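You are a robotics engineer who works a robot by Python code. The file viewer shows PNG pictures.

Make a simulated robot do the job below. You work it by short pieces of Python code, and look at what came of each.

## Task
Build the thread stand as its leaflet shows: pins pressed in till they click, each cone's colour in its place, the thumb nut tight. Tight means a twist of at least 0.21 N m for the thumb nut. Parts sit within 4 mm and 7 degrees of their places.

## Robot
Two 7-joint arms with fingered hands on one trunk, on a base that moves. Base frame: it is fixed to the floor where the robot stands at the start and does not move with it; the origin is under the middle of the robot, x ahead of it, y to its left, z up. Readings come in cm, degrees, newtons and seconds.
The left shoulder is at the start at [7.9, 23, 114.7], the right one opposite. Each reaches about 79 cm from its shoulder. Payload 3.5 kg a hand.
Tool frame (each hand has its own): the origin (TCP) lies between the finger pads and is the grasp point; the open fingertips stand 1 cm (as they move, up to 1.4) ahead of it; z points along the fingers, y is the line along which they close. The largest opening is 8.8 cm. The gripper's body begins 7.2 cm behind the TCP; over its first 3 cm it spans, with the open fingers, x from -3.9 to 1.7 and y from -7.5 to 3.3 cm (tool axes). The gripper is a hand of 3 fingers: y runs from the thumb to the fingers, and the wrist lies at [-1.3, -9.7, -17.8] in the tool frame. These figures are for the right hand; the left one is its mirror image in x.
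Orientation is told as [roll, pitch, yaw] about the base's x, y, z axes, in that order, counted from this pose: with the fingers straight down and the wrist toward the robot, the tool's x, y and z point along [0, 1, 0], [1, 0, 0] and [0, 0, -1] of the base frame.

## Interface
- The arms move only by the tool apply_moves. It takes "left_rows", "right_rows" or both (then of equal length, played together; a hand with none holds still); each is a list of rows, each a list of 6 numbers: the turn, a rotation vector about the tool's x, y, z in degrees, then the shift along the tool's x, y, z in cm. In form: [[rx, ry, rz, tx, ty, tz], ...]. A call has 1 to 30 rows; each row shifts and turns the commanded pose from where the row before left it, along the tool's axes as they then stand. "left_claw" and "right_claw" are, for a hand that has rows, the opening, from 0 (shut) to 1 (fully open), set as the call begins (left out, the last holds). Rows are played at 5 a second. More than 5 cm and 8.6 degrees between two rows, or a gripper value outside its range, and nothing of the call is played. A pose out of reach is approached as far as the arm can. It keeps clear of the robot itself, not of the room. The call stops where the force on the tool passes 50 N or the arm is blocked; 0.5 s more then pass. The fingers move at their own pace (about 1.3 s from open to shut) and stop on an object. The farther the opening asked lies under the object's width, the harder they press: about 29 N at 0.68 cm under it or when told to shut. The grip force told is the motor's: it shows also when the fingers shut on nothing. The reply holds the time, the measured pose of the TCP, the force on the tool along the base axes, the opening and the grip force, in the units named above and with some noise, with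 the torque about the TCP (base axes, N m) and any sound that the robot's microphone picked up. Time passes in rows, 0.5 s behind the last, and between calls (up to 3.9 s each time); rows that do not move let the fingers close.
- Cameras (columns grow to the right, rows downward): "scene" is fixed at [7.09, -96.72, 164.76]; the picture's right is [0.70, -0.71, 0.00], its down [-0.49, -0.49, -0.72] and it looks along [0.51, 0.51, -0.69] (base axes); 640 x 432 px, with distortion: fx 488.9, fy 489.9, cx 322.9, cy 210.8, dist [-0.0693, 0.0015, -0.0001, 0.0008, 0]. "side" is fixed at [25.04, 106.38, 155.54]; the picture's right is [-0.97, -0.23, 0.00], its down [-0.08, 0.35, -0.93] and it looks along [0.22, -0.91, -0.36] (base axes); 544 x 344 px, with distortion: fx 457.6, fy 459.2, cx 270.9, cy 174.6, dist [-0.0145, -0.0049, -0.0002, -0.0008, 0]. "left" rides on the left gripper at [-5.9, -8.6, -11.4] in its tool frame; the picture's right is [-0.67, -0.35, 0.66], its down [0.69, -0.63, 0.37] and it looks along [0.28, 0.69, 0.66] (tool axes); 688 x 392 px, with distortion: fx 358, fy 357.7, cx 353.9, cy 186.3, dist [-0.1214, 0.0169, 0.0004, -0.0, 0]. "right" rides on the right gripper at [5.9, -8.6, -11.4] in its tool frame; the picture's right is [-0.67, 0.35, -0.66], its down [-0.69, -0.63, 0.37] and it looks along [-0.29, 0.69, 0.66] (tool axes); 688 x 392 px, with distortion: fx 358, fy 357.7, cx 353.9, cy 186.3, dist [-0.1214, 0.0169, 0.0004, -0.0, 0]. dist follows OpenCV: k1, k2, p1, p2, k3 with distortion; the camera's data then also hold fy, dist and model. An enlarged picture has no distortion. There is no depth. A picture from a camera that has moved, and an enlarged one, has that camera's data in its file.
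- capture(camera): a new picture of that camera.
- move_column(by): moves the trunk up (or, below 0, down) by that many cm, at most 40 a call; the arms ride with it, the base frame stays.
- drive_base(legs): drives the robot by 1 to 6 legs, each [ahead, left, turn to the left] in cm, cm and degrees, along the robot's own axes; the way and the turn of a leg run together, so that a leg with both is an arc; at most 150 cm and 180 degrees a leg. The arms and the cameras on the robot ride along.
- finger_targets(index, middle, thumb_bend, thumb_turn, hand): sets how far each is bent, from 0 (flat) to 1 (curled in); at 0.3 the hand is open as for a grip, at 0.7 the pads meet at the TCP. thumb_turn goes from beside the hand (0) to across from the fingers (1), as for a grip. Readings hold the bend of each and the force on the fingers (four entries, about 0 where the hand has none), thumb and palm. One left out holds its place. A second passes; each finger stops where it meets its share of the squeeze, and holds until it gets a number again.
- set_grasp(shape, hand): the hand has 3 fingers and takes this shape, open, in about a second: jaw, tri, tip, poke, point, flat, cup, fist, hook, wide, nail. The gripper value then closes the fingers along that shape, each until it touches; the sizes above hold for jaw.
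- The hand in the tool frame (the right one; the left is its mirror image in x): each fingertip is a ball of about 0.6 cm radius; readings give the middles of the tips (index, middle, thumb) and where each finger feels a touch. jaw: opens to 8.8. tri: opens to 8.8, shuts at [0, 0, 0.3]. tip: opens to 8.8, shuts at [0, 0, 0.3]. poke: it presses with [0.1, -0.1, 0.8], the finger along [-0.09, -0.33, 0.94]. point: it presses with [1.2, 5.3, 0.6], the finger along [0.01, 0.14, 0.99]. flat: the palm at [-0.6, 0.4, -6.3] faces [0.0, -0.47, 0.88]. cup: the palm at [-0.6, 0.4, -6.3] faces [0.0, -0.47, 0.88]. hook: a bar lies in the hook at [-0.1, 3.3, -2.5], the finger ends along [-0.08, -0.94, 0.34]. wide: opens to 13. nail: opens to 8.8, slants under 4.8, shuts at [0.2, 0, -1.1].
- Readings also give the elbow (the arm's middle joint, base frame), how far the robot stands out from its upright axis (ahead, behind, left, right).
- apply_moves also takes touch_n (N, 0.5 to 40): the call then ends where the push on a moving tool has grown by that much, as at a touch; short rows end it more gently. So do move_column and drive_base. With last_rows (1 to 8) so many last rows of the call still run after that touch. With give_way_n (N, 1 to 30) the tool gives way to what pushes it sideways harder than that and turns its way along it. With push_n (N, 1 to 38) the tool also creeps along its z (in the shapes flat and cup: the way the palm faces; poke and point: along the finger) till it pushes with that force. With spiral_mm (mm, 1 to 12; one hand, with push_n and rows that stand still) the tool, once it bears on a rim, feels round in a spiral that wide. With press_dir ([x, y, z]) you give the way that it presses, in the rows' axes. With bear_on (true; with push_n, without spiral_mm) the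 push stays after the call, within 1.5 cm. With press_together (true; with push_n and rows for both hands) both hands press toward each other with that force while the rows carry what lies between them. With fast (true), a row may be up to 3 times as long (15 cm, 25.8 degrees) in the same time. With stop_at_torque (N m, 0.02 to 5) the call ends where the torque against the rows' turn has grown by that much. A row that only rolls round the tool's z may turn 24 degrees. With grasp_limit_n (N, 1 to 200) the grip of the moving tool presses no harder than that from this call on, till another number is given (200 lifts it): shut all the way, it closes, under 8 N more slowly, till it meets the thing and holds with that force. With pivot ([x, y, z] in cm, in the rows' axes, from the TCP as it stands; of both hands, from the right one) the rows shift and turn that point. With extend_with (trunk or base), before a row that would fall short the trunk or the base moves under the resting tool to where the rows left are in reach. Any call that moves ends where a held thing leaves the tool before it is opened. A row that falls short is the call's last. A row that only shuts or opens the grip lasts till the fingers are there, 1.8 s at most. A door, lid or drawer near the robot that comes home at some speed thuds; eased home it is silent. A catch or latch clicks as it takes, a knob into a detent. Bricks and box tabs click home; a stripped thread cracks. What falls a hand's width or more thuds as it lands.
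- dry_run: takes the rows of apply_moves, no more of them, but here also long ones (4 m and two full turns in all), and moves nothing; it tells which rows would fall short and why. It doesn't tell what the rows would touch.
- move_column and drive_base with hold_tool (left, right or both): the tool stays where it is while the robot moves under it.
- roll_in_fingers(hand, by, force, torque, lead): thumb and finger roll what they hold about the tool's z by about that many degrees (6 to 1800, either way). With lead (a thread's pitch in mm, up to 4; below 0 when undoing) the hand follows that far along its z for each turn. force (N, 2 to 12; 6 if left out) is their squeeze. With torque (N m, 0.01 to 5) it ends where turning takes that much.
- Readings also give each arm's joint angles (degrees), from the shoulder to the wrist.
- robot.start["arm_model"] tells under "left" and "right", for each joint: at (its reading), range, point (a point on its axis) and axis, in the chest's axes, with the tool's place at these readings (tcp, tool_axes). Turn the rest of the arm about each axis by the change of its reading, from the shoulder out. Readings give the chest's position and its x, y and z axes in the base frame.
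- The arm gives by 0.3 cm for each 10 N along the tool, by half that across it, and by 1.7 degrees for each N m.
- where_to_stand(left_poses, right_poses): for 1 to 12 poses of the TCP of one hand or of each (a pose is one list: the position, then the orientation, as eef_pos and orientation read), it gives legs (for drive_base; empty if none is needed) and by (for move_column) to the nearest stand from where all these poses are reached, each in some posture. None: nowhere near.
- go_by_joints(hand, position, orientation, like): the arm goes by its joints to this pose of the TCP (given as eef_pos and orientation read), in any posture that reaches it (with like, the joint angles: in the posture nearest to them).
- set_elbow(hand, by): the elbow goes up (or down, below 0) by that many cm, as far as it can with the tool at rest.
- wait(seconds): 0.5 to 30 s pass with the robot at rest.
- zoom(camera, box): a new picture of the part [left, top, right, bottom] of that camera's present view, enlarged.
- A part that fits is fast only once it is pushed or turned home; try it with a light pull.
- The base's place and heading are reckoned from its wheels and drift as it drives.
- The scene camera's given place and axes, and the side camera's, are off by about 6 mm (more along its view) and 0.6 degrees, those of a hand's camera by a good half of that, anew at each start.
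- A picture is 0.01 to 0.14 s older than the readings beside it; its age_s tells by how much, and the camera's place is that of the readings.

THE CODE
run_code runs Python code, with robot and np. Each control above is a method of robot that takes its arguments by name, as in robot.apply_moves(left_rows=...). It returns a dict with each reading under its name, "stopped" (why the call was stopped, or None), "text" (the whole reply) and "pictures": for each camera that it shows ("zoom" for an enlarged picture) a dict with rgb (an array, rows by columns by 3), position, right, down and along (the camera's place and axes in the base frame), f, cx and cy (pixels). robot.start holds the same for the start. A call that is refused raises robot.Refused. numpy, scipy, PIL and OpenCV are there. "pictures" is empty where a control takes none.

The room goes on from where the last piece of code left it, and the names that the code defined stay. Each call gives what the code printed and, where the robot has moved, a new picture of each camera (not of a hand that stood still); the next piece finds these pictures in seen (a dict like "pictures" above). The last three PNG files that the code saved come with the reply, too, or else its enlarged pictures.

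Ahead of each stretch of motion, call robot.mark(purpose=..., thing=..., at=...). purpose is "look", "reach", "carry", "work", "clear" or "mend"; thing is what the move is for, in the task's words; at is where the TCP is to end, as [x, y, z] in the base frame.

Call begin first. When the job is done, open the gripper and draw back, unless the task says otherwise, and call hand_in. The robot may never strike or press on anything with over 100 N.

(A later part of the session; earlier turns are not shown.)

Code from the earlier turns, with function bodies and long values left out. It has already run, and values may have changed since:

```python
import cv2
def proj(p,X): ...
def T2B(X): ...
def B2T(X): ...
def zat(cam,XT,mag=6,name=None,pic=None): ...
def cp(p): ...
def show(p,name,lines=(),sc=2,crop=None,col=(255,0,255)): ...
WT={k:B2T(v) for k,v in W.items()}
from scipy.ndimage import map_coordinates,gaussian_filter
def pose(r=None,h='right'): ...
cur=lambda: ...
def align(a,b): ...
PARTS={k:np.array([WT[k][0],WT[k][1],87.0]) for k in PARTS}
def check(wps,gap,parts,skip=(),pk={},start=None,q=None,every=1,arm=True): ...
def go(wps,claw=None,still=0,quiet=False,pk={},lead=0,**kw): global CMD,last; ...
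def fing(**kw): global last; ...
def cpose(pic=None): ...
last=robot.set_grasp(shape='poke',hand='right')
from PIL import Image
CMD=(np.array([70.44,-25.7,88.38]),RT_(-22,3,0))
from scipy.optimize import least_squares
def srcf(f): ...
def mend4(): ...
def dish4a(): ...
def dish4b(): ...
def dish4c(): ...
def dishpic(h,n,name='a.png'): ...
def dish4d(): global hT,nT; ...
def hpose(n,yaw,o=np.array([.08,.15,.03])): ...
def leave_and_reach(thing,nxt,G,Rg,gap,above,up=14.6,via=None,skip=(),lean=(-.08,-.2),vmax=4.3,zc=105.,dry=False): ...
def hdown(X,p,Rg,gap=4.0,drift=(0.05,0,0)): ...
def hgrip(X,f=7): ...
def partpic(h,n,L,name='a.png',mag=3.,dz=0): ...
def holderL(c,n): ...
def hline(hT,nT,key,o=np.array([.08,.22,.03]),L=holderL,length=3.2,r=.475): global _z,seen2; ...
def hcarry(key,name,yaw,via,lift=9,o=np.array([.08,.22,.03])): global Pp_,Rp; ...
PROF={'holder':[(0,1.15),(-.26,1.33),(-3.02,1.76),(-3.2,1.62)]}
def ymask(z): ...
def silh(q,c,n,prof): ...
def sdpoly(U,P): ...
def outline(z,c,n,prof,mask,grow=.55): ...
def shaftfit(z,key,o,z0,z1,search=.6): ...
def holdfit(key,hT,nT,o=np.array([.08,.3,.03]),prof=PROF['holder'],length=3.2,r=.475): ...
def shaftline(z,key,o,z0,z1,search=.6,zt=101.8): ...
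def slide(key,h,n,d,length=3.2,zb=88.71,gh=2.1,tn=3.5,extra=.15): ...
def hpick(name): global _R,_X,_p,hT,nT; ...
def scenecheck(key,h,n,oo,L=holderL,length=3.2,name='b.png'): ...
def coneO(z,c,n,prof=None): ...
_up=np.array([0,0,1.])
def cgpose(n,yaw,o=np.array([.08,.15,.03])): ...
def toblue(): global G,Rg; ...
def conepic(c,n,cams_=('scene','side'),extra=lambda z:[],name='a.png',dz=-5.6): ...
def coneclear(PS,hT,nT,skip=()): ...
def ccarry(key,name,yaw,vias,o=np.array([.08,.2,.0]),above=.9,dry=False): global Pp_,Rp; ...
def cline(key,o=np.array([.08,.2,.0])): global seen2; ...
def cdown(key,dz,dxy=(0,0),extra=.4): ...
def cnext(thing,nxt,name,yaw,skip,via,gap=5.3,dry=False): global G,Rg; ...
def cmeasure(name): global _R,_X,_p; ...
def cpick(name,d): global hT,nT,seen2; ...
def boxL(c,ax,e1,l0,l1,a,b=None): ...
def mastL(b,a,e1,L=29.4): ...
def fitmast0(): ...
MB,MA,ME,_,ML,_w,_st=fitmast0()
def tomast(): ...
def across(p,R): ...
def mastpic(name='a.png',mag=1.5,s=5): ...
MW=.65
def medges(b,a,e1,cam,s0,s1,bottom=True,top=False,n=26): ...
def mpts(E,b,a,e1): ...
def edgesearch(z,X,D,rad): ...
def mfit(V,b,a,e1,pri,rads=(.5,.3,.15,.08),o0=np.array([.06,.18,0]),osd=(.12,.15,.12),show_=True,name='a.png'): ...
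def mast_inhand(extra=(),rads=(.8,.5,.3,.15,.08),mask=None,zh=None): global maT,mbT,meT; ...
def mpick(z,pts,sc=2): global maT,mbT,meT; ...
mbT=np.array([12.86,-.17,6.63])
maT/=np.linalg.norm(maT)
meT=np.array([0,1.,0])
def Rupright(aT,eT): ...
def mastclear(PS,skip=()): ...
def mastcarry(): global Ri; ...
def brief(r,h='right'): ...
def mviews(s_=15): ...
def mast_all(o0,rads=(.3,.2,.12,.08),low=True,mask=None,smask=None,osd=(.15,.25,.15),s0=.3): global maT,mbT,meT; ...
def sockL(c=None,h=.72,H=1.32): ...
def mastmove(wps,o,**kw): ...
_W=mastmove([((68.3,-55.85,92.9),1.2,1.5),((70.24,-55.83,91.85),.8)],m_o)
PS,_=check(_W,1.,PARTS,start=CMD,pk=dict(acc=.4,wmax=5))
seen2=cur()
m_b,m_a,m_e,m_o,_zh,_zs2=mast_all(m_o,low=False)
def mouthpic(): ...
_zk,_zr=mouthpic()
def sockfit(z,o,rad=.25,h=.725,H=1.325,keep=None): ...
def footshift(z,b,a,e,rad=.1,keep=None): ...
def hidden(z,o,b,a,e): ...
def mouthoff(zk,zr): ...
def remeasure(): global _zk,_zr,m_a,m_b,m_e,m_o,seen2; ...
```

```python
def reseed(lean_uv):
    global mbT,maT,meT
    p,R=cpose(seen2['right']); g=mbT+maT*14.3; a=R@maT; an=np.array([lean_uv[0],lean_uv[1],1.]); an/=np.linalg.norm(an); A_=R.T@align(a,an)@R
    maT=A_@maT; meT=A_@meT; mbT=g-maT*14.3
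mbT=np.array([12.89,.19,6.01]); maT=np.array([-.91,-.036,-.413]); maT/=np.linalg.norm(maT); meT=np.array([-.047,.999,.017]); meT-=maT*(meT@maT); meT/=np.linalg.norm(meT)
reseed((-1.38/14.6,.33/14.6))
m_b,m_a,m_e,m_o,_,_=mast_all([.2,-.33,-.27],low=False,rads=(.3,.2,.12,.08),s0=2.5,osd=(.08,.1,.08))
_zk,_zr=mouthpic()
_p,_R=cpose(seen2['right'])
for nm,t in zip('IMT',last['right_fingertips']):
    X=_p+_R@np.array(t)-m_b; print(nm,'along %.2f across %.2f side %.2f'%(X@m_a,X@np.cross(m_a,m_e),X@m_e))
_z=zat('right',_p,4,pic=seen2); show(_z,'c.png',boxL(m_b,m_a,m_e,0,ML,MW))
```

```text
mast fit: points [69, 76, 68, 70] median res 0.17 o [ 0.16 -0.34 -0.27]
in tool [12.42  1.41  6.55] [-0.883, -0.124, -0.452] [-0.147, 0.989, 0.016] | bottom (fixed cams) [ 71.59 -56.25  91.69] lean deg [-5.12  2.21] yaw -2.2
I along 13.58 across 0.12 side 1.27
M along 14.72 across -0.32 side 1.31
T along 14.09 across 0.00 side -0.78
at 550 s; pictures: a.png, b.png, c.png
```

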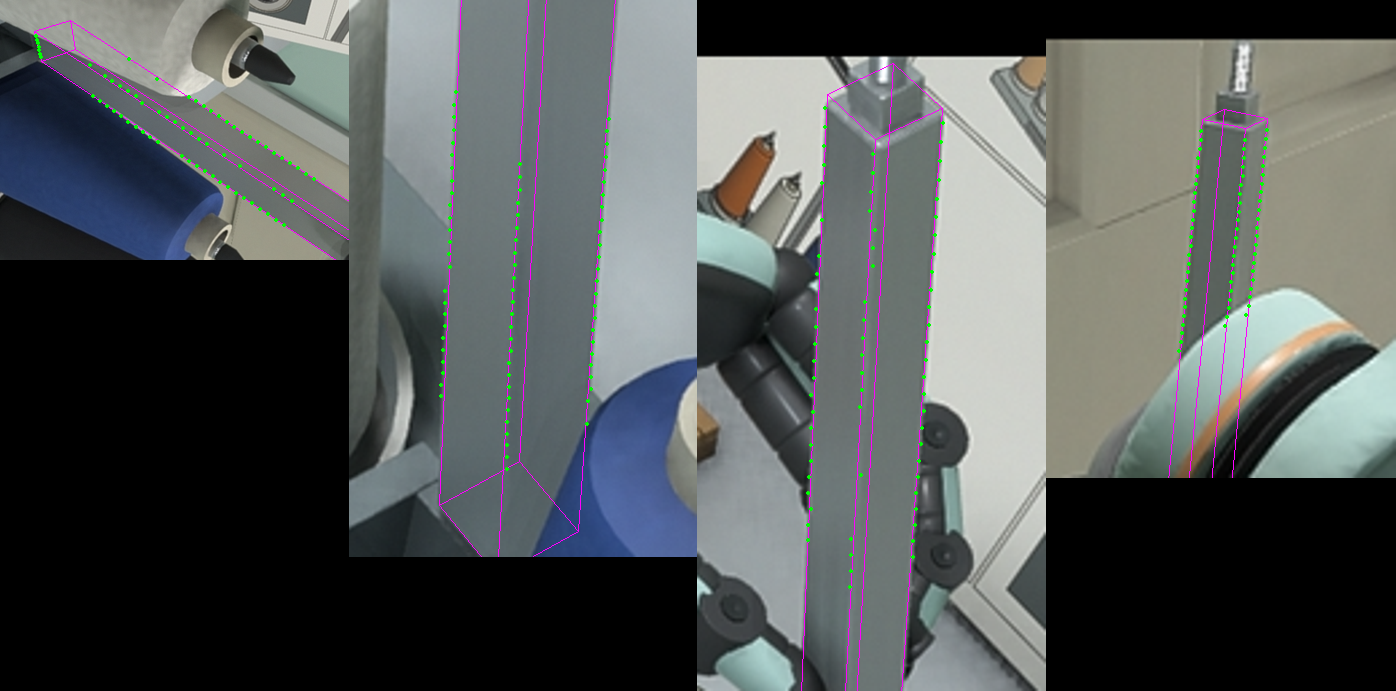

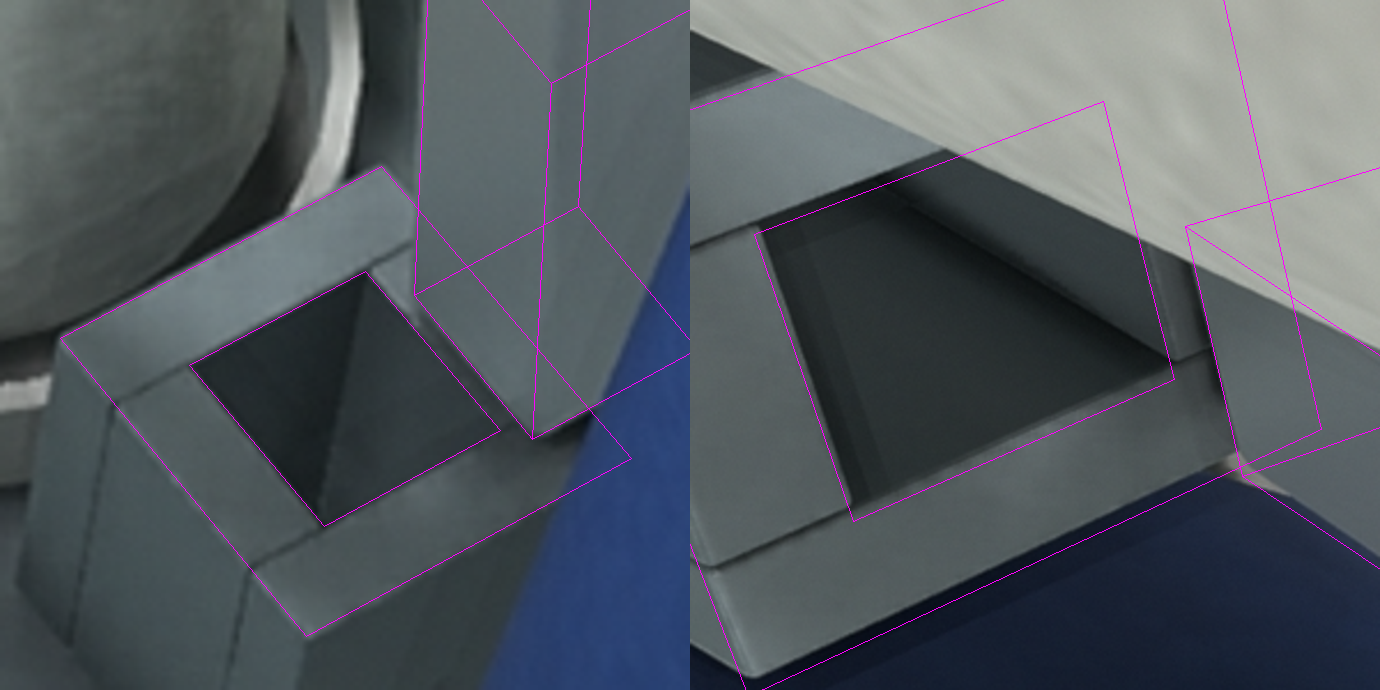

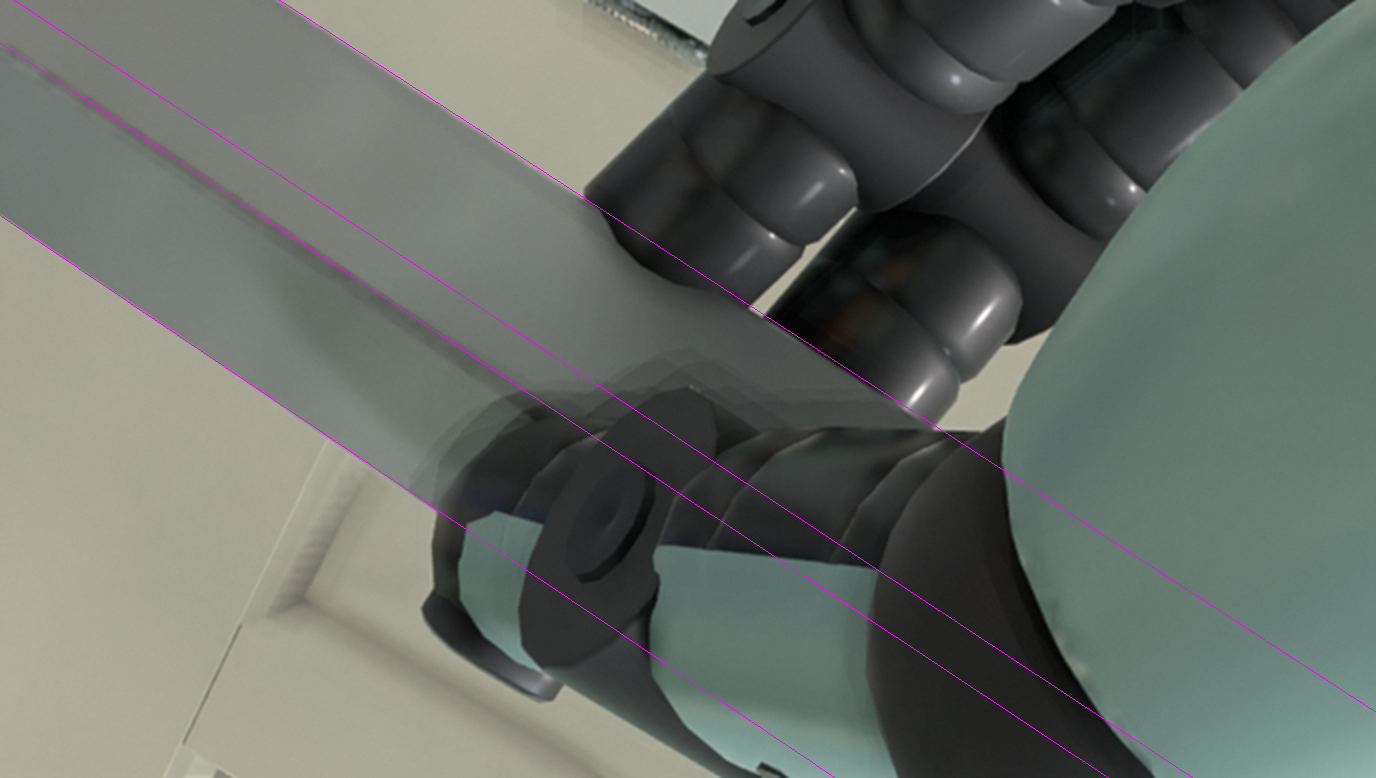

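```python
robot.mark(purpose='mend',thing='mast',at=list(T2B(CMD[0])))
_W=mastmove([((70.24,-55.80,91.68),.8)],m_o); print(_W[0][0]-CMD[0])
go(_W,pk=dict(acc=.4,wmax=3.5),touch_n=2.5)
_dd=remeasure()
```

```text
[-0.09 -0.08  0.03]
rows 9 miss [ 0.01 -0.05  0.02] [0.1 0.2 0.1]
t 552.6 stop None | T [ 70.27 -55.26 106.07] ori [-63.1   7.2   4.8] F [-0.08  0.7  -1.7 ] M [ 0.01  0.   -0.02] gap 0.95 grip 17.6
   tips [[0.29, 0.99, 0.32], [-0.91, 0.85, 0.2], [-0.06, -1.12, 0.21]] ff [9.0, 8.0, 0.1, 0.1, 16.9, 0.0] touch [[0.29, 0.7, 0.33], [-0.81, 0.57, 0.27], [-0.08, -0.68, 0.19]]
   q [50.4, 90.3, -53.1, 112.8, 53.6, -95.2, 47.3] meanF None
mast fit: points [30, 22, 33, 30] median res 0.29 o [ 0.25 -0.25 -0.32]
in tool [12.45  1.25  6.66] [-0.883, -0.123, -0.452] [-0.149, 0.989, 0.022] | bottom (fixed cams) [ 70.05 -55.83  91.6 ] lean deg [0.11 0.22] yaw -0.2
  socket shift scene [0.01 0.  ] n 38 res 0.005
  foot shift scene [0.   0.04] n 15 res 0.026
  socket shift right [-0.11 -0.09] n 21 res 0.006
  foot shift right [-0.04  0.05] n 4 res 0.004
foot - mouth [-0.235, -0.077, 0.408] sd [0.014, 0.014, 0.019] res [ 1.4 -1.4 -1.   0.3]
at 553 s; pictures: scene, right, side, a.png, b.png
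```

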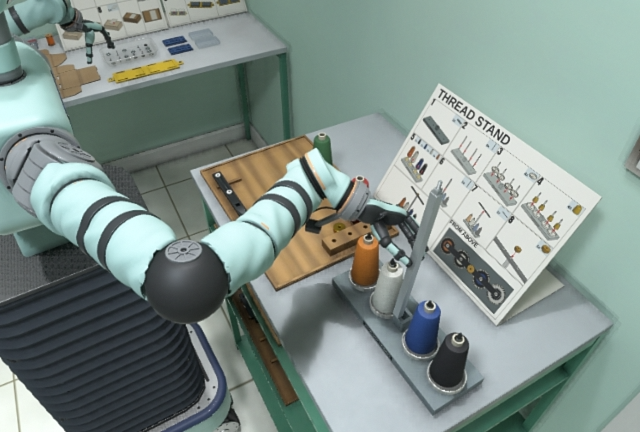

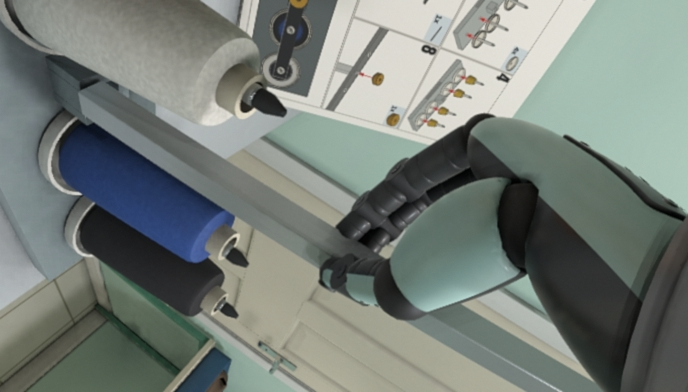

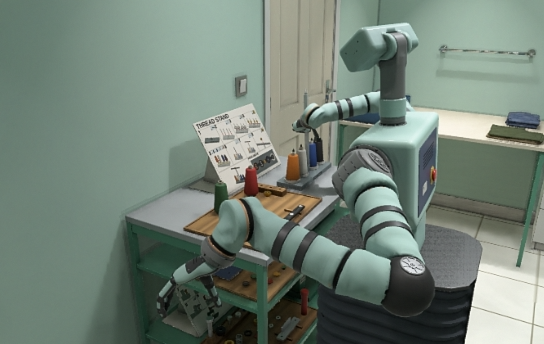

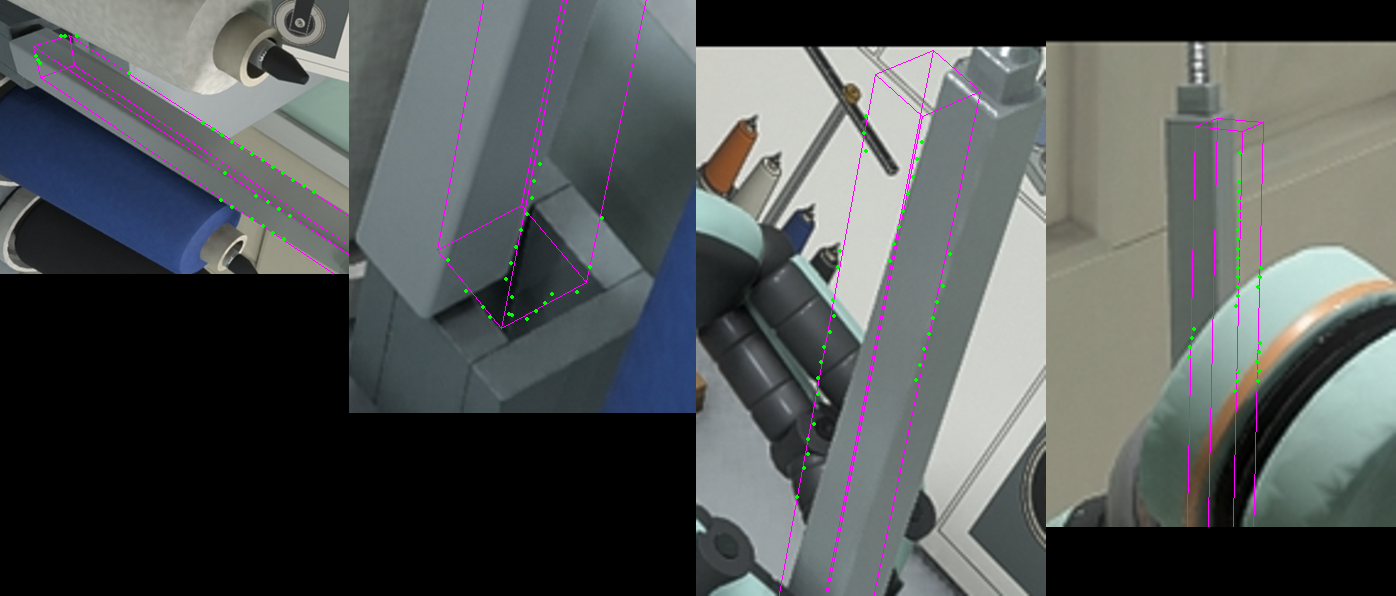

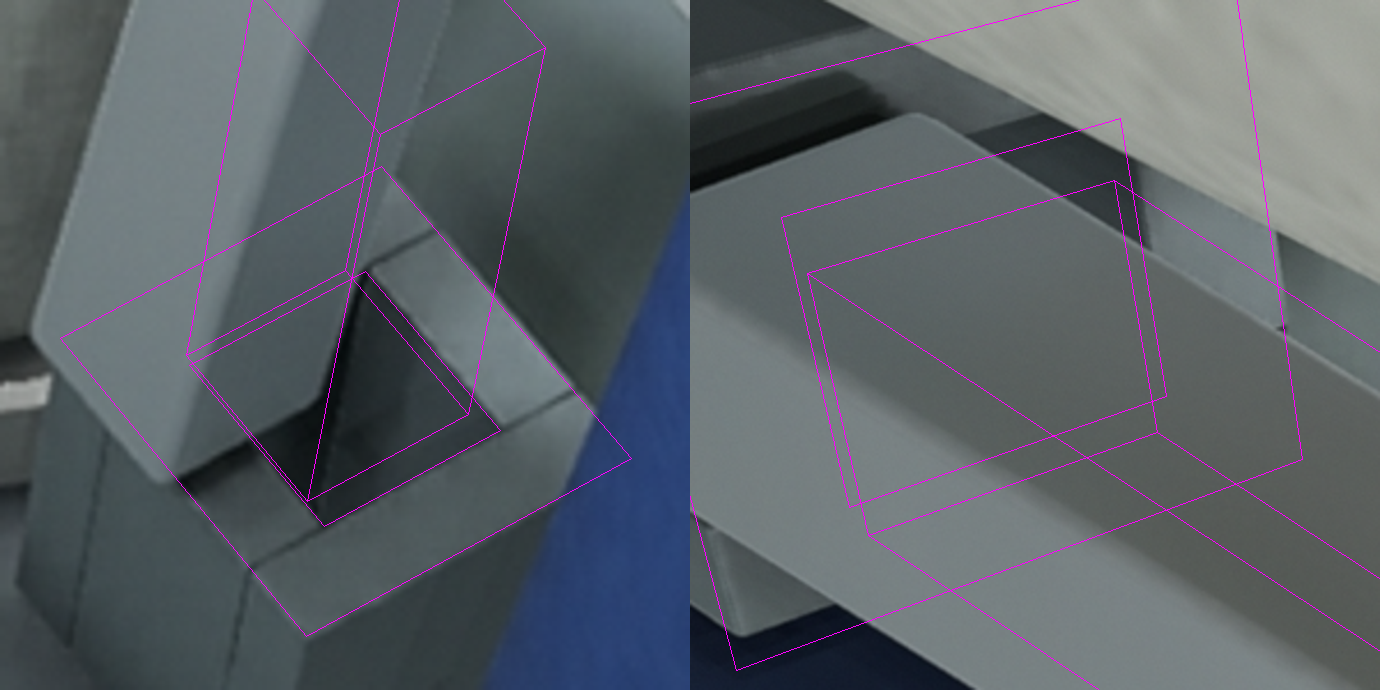

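```python
print(last['right_bend'])
fing(thumb_turn=float(last['right_bend'][3]))
seen2=cur()
def mast_global(o):
    """coarse search over the mast's lean about the grip, by edge strength in all views"""
    global mbT,maT,meT
    p,R=cpose(seen2['right']); b,a,e=p+R@mbT,R@maT,R@meT; g=b+a*14.3
    zh=zat('right',b+a*5,1.5,pic=seen2); zs,zd=mviews(); Gs=[]
    for z in (zh,zs,zd):
        im=gaussian_filter(np.sqrt(np.asarray(z['rgb']).astype(float)+6),(1.2,1.2,0)); Gs.append((np.gradient(im,axis=1),np.gradient(im,axis=0)))
    V=[(0,zh,0,.5,11),(1,zs,1,1,10),(1,zs,1,18,28.5),(2,zd,1,23,28.6)]; best_=[]
    qs=[cp(z) for z in (zh,zs,zd)]
    Es=[(lambda E:E[E[:,4]==0])(medges(b+o*sh,a,e,B2T(qs[i]['position']),s0,s1,False,False,n=14)) for i,z,sh,s0,s1 in V]
    for lu in np.arange(-9,9.1,.3):
        for lv in np.arange(-9,9.1,.3):
            an=np.array([np.radians(lu),np.radians(lv),1.]); an/=np.linalg.norm(an); A_=align(a,an); s=0
            for (i,z,sh,s0,s1),E in zip(V,Es):
                X,D=mpts(E,g-an*14.3+o*sh,an,A_@e); U=proj(qs[i],T2B(X)); t=U[13]-U[0]; t/=np.linalg.norm(t); H,W_=Gs[i][0].shape[:2]; x=np.clip(U[:,0].round().astype(int),0,W_-1); y=np.clip(U[:,1].round().astype(int),0,H-1)
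                s+=np.minimum(np.linalg.norm(Gs[i][0][y,x]*t[1]-Gs[i][1][y,x]*t[0],axis=1),.35).mean()
            best_.append((s,lu,lv))
    best_.sort(reverse=True); print('lean search',np.round(best_[:3],2).tolist()); reseed(np.radians(best_[0][1:]))
MO0=np.array([.18,-.32,-.28])
def remeasure(s0=.3):
    global seen2,m_b,m_a,m_e,m_o,_zk,_zr
    seen2=cur(); mast_global(MO0); m_b,m_a,m_e,m_o,_,_=mast_all(MO0,low=False,rads=(.25,.15,.1,.08),osd=(.08,.1,.08),s0=s0); _zk,_zr=mouthpic(); return mouthoff(_zk,_zr)
_dd=remeasure()
```

```text
[0.67, 0.68, 0.65, 1.0]
t 553.5 stop None | T [ 70.26 -55.31 106.05] ori [-63.1   7.2   4.8] F [ 0.74  0.72 -1.4 ] M [ 0.01  0.   -0.07] gap 0.62 grip 16.3
   tips [[0.37, 0.96, 0.31], [-0.79, 0.96, 0.18], [0.04, -1.11, 0.17]] ff [9.1, 6.8, 0.0, 0.1, 16.0, 0.0] touch [[0.49, 0.59, 0.3], [-0.85, 0.57, 0.22], [0.13, -0.87, 0.22]]
   q [50.4, 90.4, -53.1, 112.8, 53.6, -95.1, 47.3] meanF [-0.06  0.18 -1.44]
   bend [0.67, 0.68, 0.65, 1.0]
lean search [[1.09, 3.9, -1.8], [1.08, 3.9, -1.5], [1.07, 3.9, -2.1]]
mast fit: points [53, 85, 75, 68] median res 0.19 o [ 0.06 -0.36 -0.35]
in tool [12.75  0.66  6.04] [-0.908, -0.069, -0.414] [-0.097, 0.994, 0.046] | bottom (fixed cams) [ 69.22 -55.36  91.64] lean deg [ 3.42 -2.11] yaw -0.0
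  socket shift scene [ 0.02 -0.  ] n 59 res 0.004
  foot shift scene [-0.03  0.01] n 25 res 0.011
  socket shift right [-0.03  0.05] n 13 res 0.006
  foot shift right [ 0.03 -0.  ] n 16 res 0.015
foot - mouth [-0.972, 0.509, 0.322] sd [0.014, 0.014, 0.02] res [ 2.9 -2.7 -1.9  0.6]
at 554 s; pictures: scene, side, a.png, b.png
```

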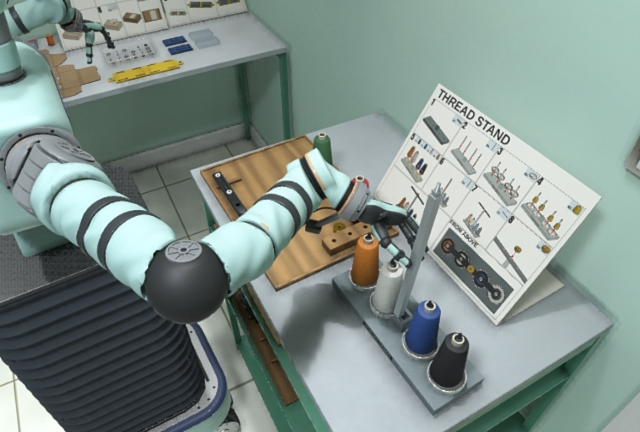

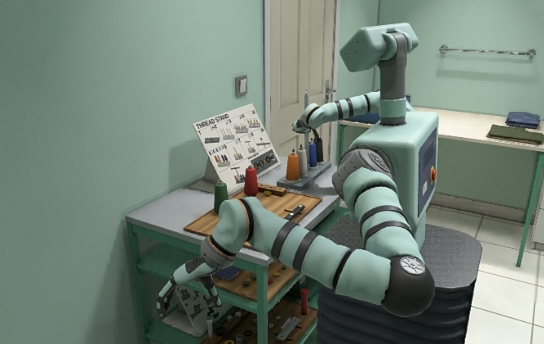

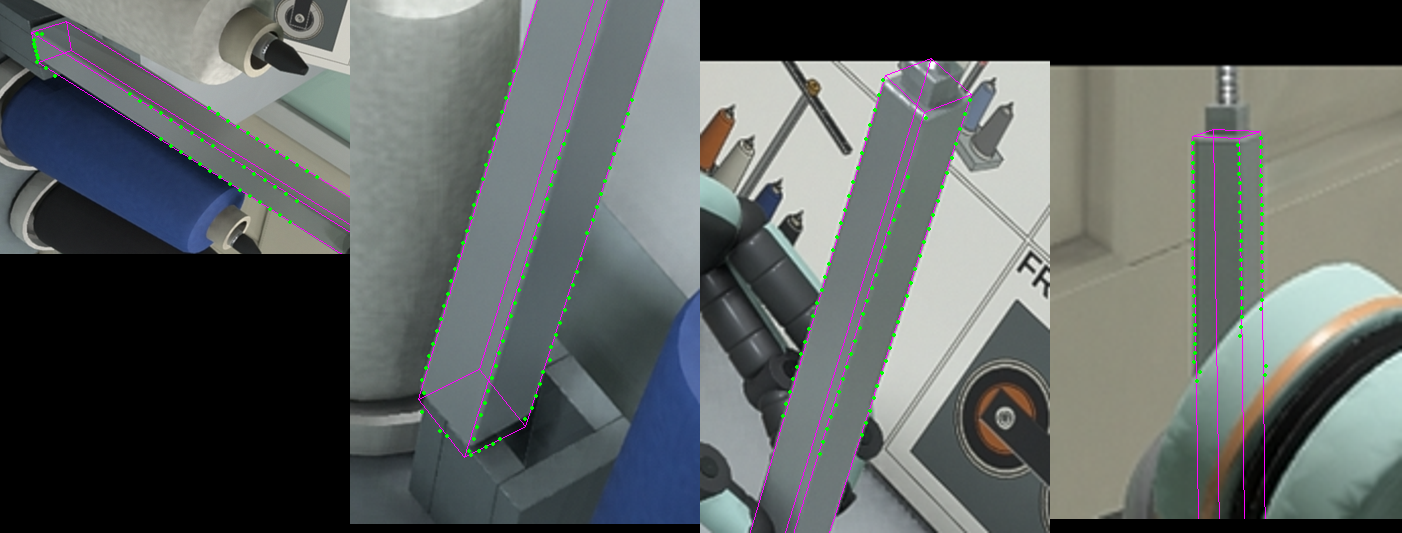

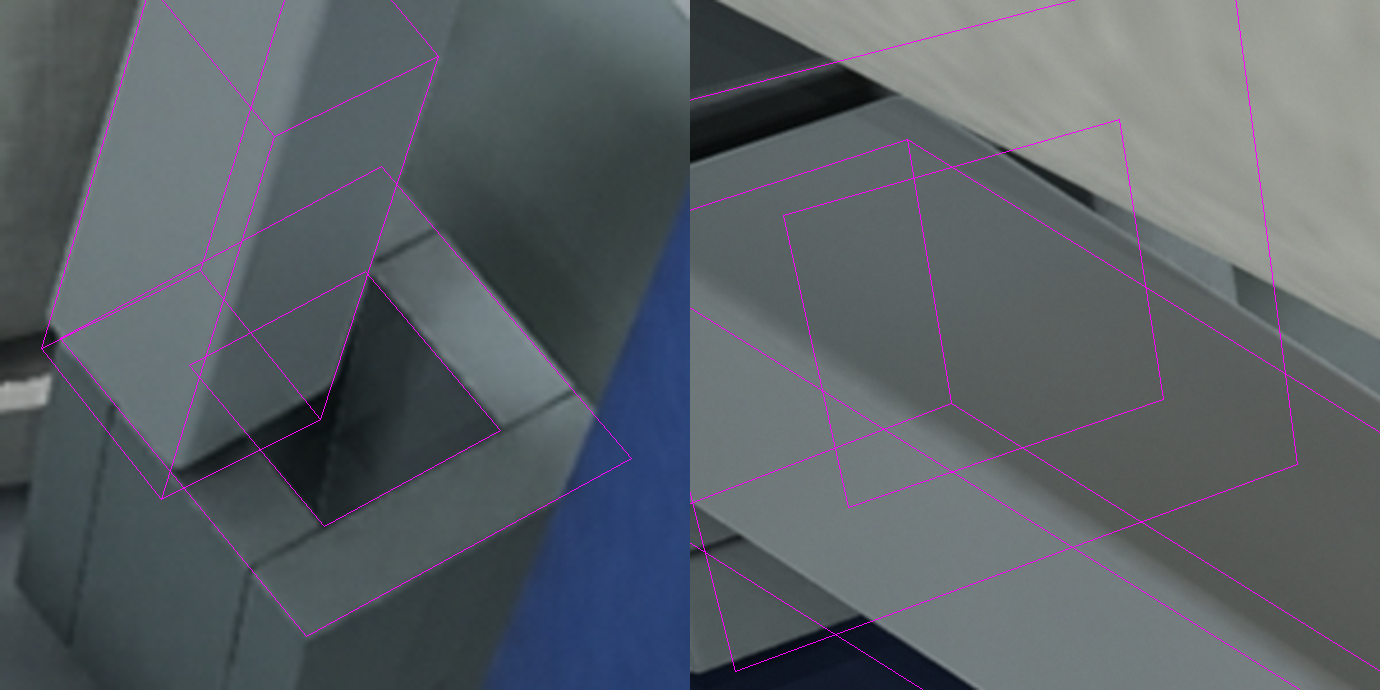

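```python
reseed(np.radians((3.3,-2.6)))
m_b,m_a,m_e,m_o,_,_=mast_all([.15,-.3,-.28],low=False,rads=(.12,.1,.08,.06),osd=(.08,.1,.08)); _zk,_zr=mouthpic()
```

```text
mast fit: points [89, 91, 77, 66] median res 0.15 o [ 0.24 -0.26 -0.34]
in tool [12.9   0.76  6.  ] [-0.91, -0.08, -0.407] [-0.104, 0.994, 0.037] | bottom (fixed cams) [ 69.47 -55.14  91.52] lean deg [ 2.85 -2.58] yaw 0.2
at 554 s; pictures: a.png, b.png
```

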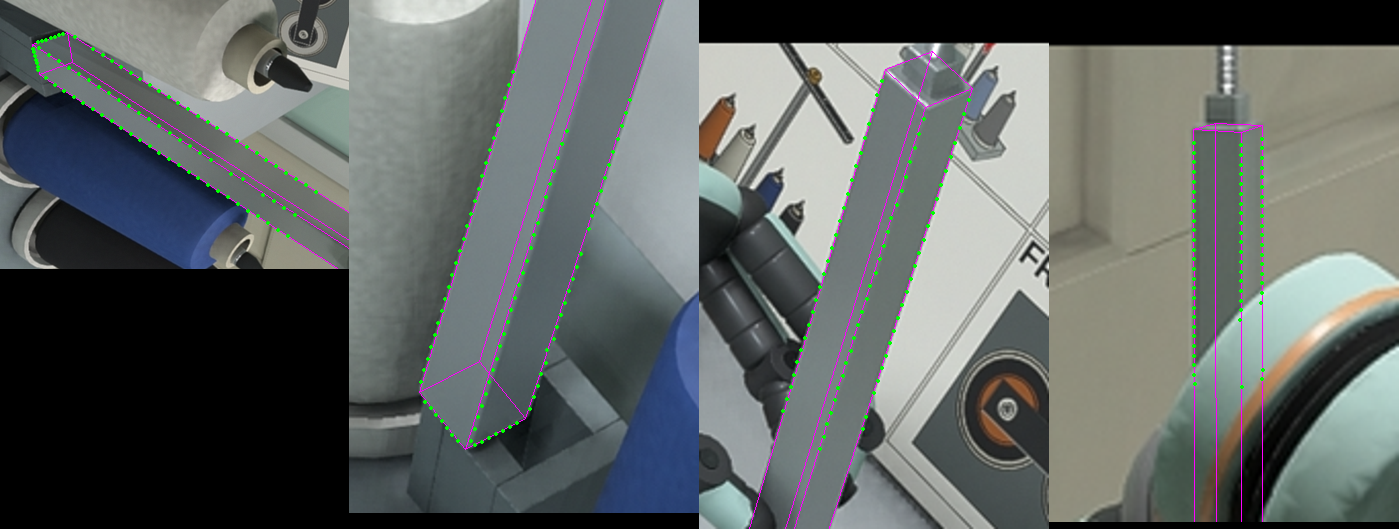

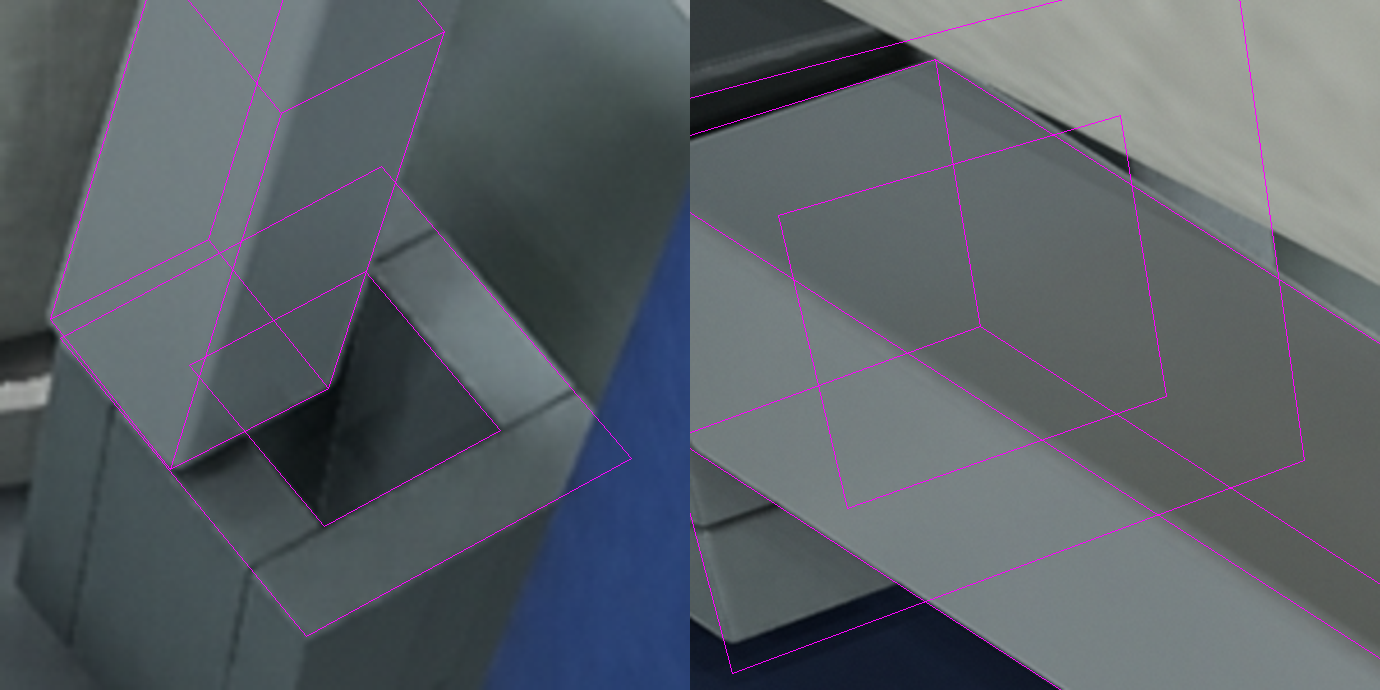

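```python
_W=mastmove([((70.24,-55.83,91.64),.9)],m_o); print(_W[0][0]-CMD[0])
go(_W,pk=dict(acc=.5,wmax=4),touch_n=2.5)
MO0=np.array([.22,-.28,-.32])
def remeasure(s0=.3,search=False):
    global seen2,m_b,m_a,m_e,m_o,_zk,_zr
    seen2=cur()
    if search: mast_global(MO0)
    m_b,m_a,m_e,m_o,_,_=mast_all(MO0,low=False,rads=(.16,.12,.08,.06),osd=(.08,.1,.08),s0=s0); _zk,_zr=mouthpic(); return mouthoff(_zk,_zr)
_dd=remeasure()
```

```text
[ 0.06 -0.05  0.16]
rows 5 miss [ 0.01 -0.02 -0.1 ] [0.4 0.1 0.1]
t 554.9 stop None | T [ 70.33 -55.29 106.11] ori [-65.6   4.5   4.4] F [ 0.16  0.56 -1.3 ] M [0.   0.   0.02] gap 0.62 grip 16.3
   tips [[0.37, 0.96, 0.31], [-0.79, 0.96, 0.18], [0.04, -1.11, 0.17]] ff [9.0, 7.0, 0.0, 0.0, 16.0, 0.0] touch [[0.48, 0.68, 0.31], [-0.77, 0.64, 0.17], [0.1, -0.73, 0.24]]
   q [49.4, 89.8, -53.4, 113.7, 49.3, -96.5, 50.5] meanF None
mast fit: points [90, 88, 74, 75] median res 0.13 o [ 0.24 -0.31 -0.32]
in tool [12.85  0.7   6.01] [-0.909, -0.073, -0.41] [-0.095, 0.995, 0.033] | bottom (fixed cams) [ 70.22 -55.73  91.63] lean deg [ 0.33 -0.09] yaw 0.5
  socket shift scene [0. 0.] n 64 res 0.005
  foot shift scene [-0. -0.] n 33 res 0.015
  socket shift right [-0.01 -0.1 ] n 50 res 0.005
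  foot shift right [0.02 0.  ] n 19 res 0.003
foot - mouth [-0.066, 0.059, 0.397] sd [0.015, 0.014, 0.019] res [-0.1  0.1  0.1 -0. ]
at 555 s; pictures: scene, side, a.png, b.png
```

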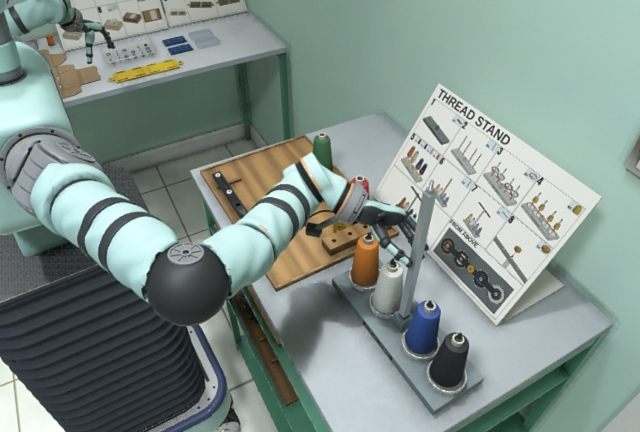

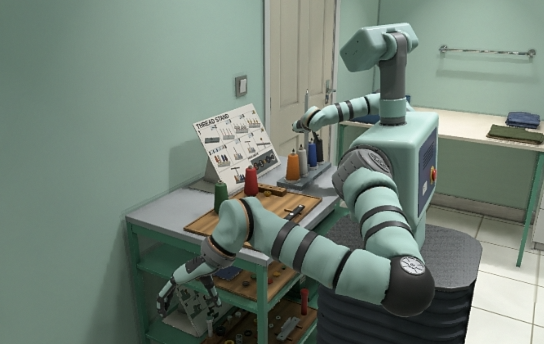

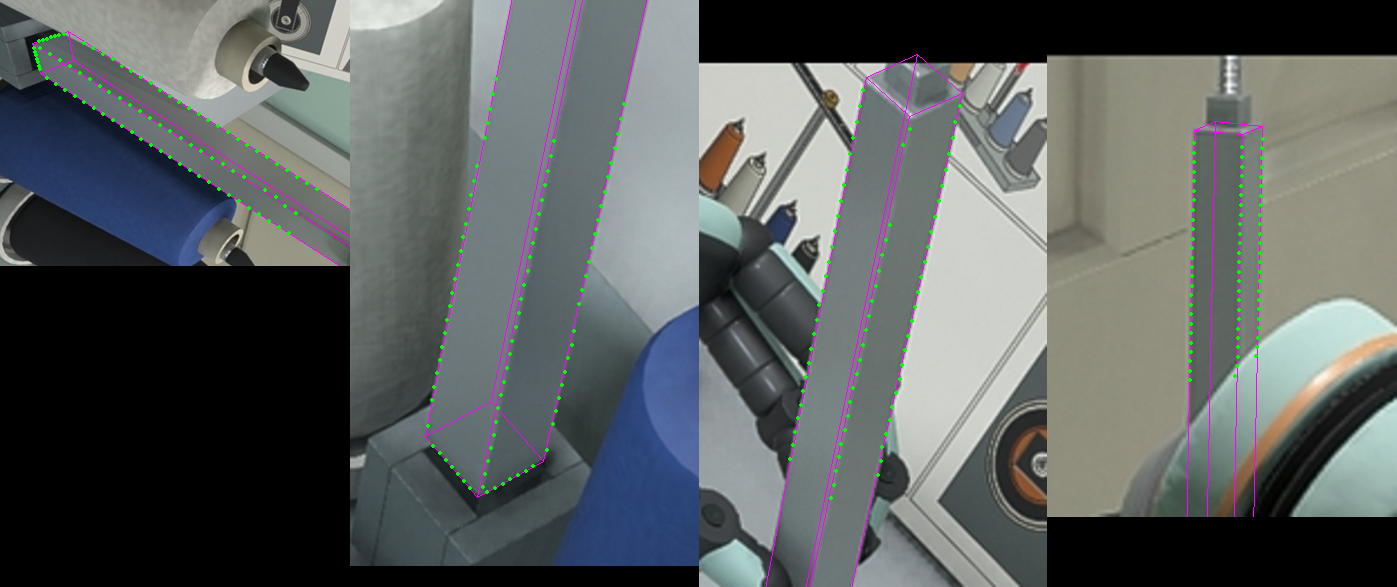

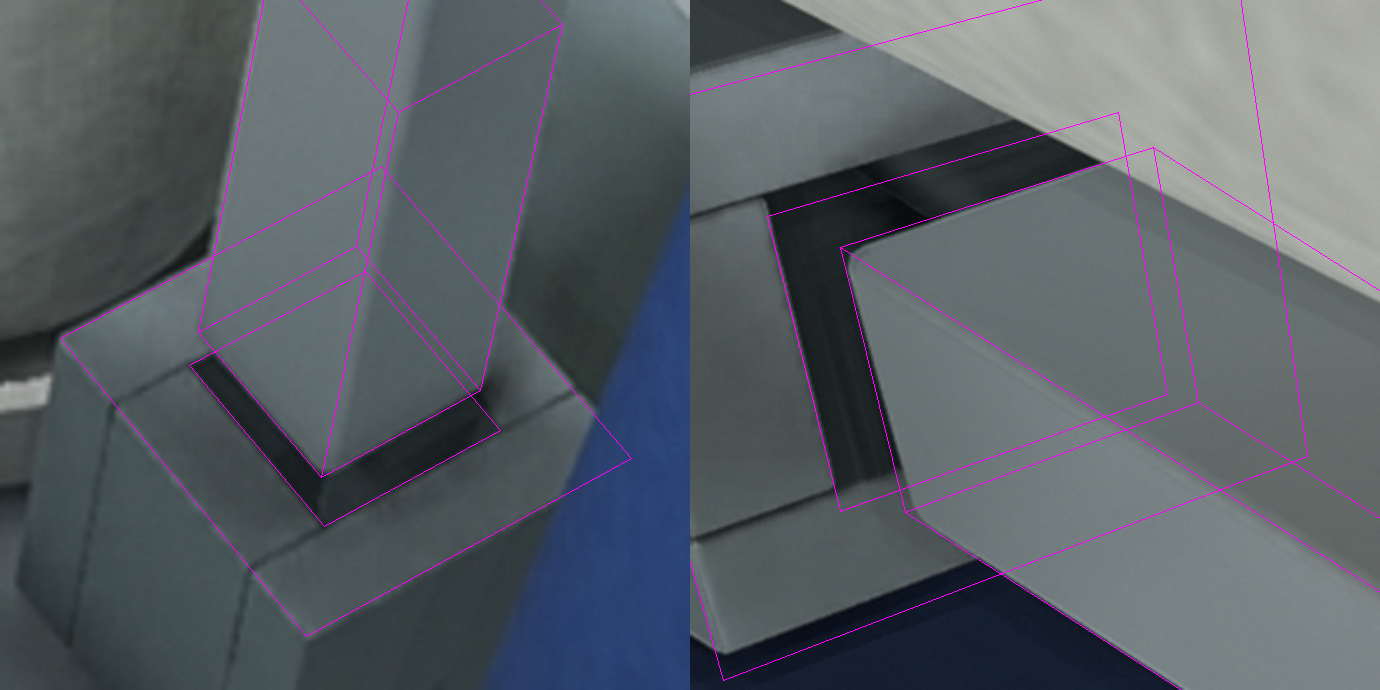

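```python
for f in ['go','grip','fing','remeasure','mastmove','mouthoff','mast_all','brief','pose','cpose']:
    try:
        print(srcf(f))
    except Exception as e:
        try:
            print(srcf(globals()[f]))
        except Exception as e2:
            print(f,'ERR',e,e2)
```

```text
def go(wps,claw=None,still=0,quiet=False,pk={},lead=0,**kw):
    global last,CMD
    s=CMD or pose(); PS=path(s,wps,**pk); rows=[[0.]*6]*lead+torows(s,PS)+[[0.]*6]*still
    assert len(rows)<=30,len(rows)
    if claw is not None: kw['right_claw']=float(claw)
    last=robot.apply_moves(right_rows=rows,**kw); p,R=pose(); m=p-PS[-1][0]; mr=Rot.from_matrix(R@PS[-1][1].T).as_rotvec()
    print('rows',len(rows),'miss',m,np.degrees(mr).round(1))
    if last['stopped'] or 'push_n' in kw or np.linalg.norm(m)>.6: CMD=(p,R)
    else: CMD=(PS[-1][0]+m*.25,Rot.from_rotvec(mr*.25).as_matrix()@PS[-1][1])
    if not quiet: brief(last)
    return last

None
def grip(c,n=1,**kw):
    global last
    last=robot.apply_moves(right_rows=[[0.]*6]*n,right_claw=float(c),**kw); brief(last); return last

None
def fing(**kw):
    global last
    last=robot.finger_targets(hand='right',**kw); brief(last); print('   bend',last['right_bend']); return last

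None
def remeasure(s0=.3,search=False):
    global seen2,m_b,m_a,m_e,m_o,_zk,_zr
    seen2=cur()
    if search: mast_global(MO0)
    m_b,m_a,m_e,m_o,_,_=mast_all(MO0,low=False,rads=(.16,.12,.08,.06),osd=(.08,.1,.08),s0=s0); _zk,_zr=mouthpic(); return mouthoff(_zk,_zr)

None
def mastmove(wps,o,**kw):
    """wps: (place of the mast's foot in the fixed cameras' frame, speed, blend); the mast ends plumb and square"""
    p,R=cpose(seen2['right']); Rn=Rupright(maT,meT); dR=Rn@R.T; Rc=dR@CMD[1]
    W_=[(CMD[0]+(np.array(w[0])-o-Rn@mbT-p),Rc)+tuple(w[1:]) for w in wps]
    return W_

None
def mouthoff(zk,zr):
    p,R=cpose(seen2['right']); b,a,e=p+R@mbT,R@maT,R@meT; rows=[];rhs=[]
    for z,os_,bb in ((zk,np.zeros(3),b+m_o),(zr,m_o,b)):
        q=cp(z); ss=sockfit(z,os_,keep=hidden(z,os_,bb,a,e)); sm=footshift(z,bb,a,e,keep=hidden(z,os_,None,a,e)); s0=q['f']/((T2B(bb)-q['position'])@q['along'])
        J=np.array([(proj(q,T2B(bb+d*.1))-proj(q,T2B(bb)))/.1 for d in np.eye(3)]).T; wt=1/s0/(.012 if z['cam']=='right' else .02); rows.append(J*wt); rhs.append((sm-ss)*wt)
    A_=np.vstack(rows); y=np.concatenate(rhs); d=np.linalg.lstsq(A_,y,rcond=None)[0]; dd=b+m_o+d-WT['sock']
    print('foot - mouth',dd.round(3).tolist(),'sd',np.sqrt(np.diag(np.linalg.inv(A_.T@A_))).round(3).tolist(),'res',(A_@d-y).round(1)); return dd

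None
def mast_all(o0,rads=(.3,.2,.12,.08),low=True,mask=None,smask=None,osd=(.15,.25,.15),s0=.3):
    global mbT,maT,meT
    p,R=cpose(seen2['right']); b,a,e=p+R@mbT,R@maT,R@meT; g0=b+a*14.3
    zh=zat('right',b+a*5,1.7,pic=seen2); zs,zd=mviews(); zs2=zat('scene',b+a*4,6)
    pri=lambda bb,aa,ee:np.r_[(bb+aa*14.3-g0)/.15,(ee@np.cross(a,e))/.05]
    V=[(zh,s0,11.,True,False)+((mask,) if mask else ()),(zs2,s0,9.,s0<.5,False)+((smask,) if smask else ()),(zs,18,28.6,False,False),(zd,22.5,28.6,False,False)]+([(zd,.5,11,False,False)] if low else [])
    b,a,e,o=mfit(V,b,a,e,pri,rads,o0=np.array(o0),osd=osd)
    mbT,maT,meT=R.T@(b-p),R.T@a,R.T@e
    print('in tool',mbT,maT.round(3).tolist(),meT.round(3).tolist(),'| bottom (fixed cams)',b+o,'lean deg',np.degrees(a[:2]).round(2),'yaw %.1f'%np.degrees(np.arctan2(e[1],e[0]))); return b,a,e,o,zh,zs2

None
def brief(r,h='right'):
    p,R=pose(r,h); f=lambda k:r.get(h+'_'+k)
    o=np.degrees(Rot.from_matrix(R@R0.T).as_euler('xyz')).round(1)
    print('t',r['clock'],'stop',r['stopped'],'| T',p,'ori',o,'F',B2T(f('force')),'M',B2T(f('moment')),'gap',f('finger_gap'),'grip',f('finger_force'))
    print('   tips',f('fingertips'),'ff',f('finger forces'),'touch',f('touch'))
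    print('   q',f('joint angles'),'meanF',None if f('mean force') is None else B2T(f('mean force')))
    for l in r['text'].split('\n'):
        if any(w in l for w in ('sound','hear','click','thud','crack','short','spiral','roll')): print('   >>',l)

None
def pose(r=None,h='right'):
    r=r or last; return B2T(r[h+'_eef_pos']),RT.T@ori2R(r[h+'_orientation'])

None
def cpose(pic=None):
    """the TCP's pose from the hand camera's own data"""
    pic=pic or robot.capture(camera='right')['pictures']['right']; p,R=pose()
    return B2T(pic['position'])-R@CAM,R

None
at 555 s; pictures: none, as the robot has not moved
```

```python
_dd=remeasure()
print(CMD[0], pose()[0])
```

```text
mast fit: points [88, 89, 74, 75] median res 0.12 o [ 0.25 -0.31 -0.33]
in tool [12.86  0.7   6.  ] [-0.909, -0.073, -0.41] [-0.093, 0.995, 0.029] | bottom (fixed cams) [ 70.23 -55.73  91.62] lean deg [ 0.32 -0.1 ] yaw 0.7
  socket shift scene [0. 0.] n 64 res 0.005
  foot shift scene [-0. -0.] n 33 res 0.018
  socket shift right [-0.01 -0.1 ] n 49 res 0.005
  foot shift right [0.02 0.01] n 20 res 0.004
foot - mouth [-0.067, 0.06, 0.398] sd [0.015, 0.014, 0.019] res [-0.1  0.1  0.1 -0. ]
[ 70.33 -55.27 106.19] [ 70.33 -55.29 106.11]
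at 555 s; pictures: a.png, b.png
```

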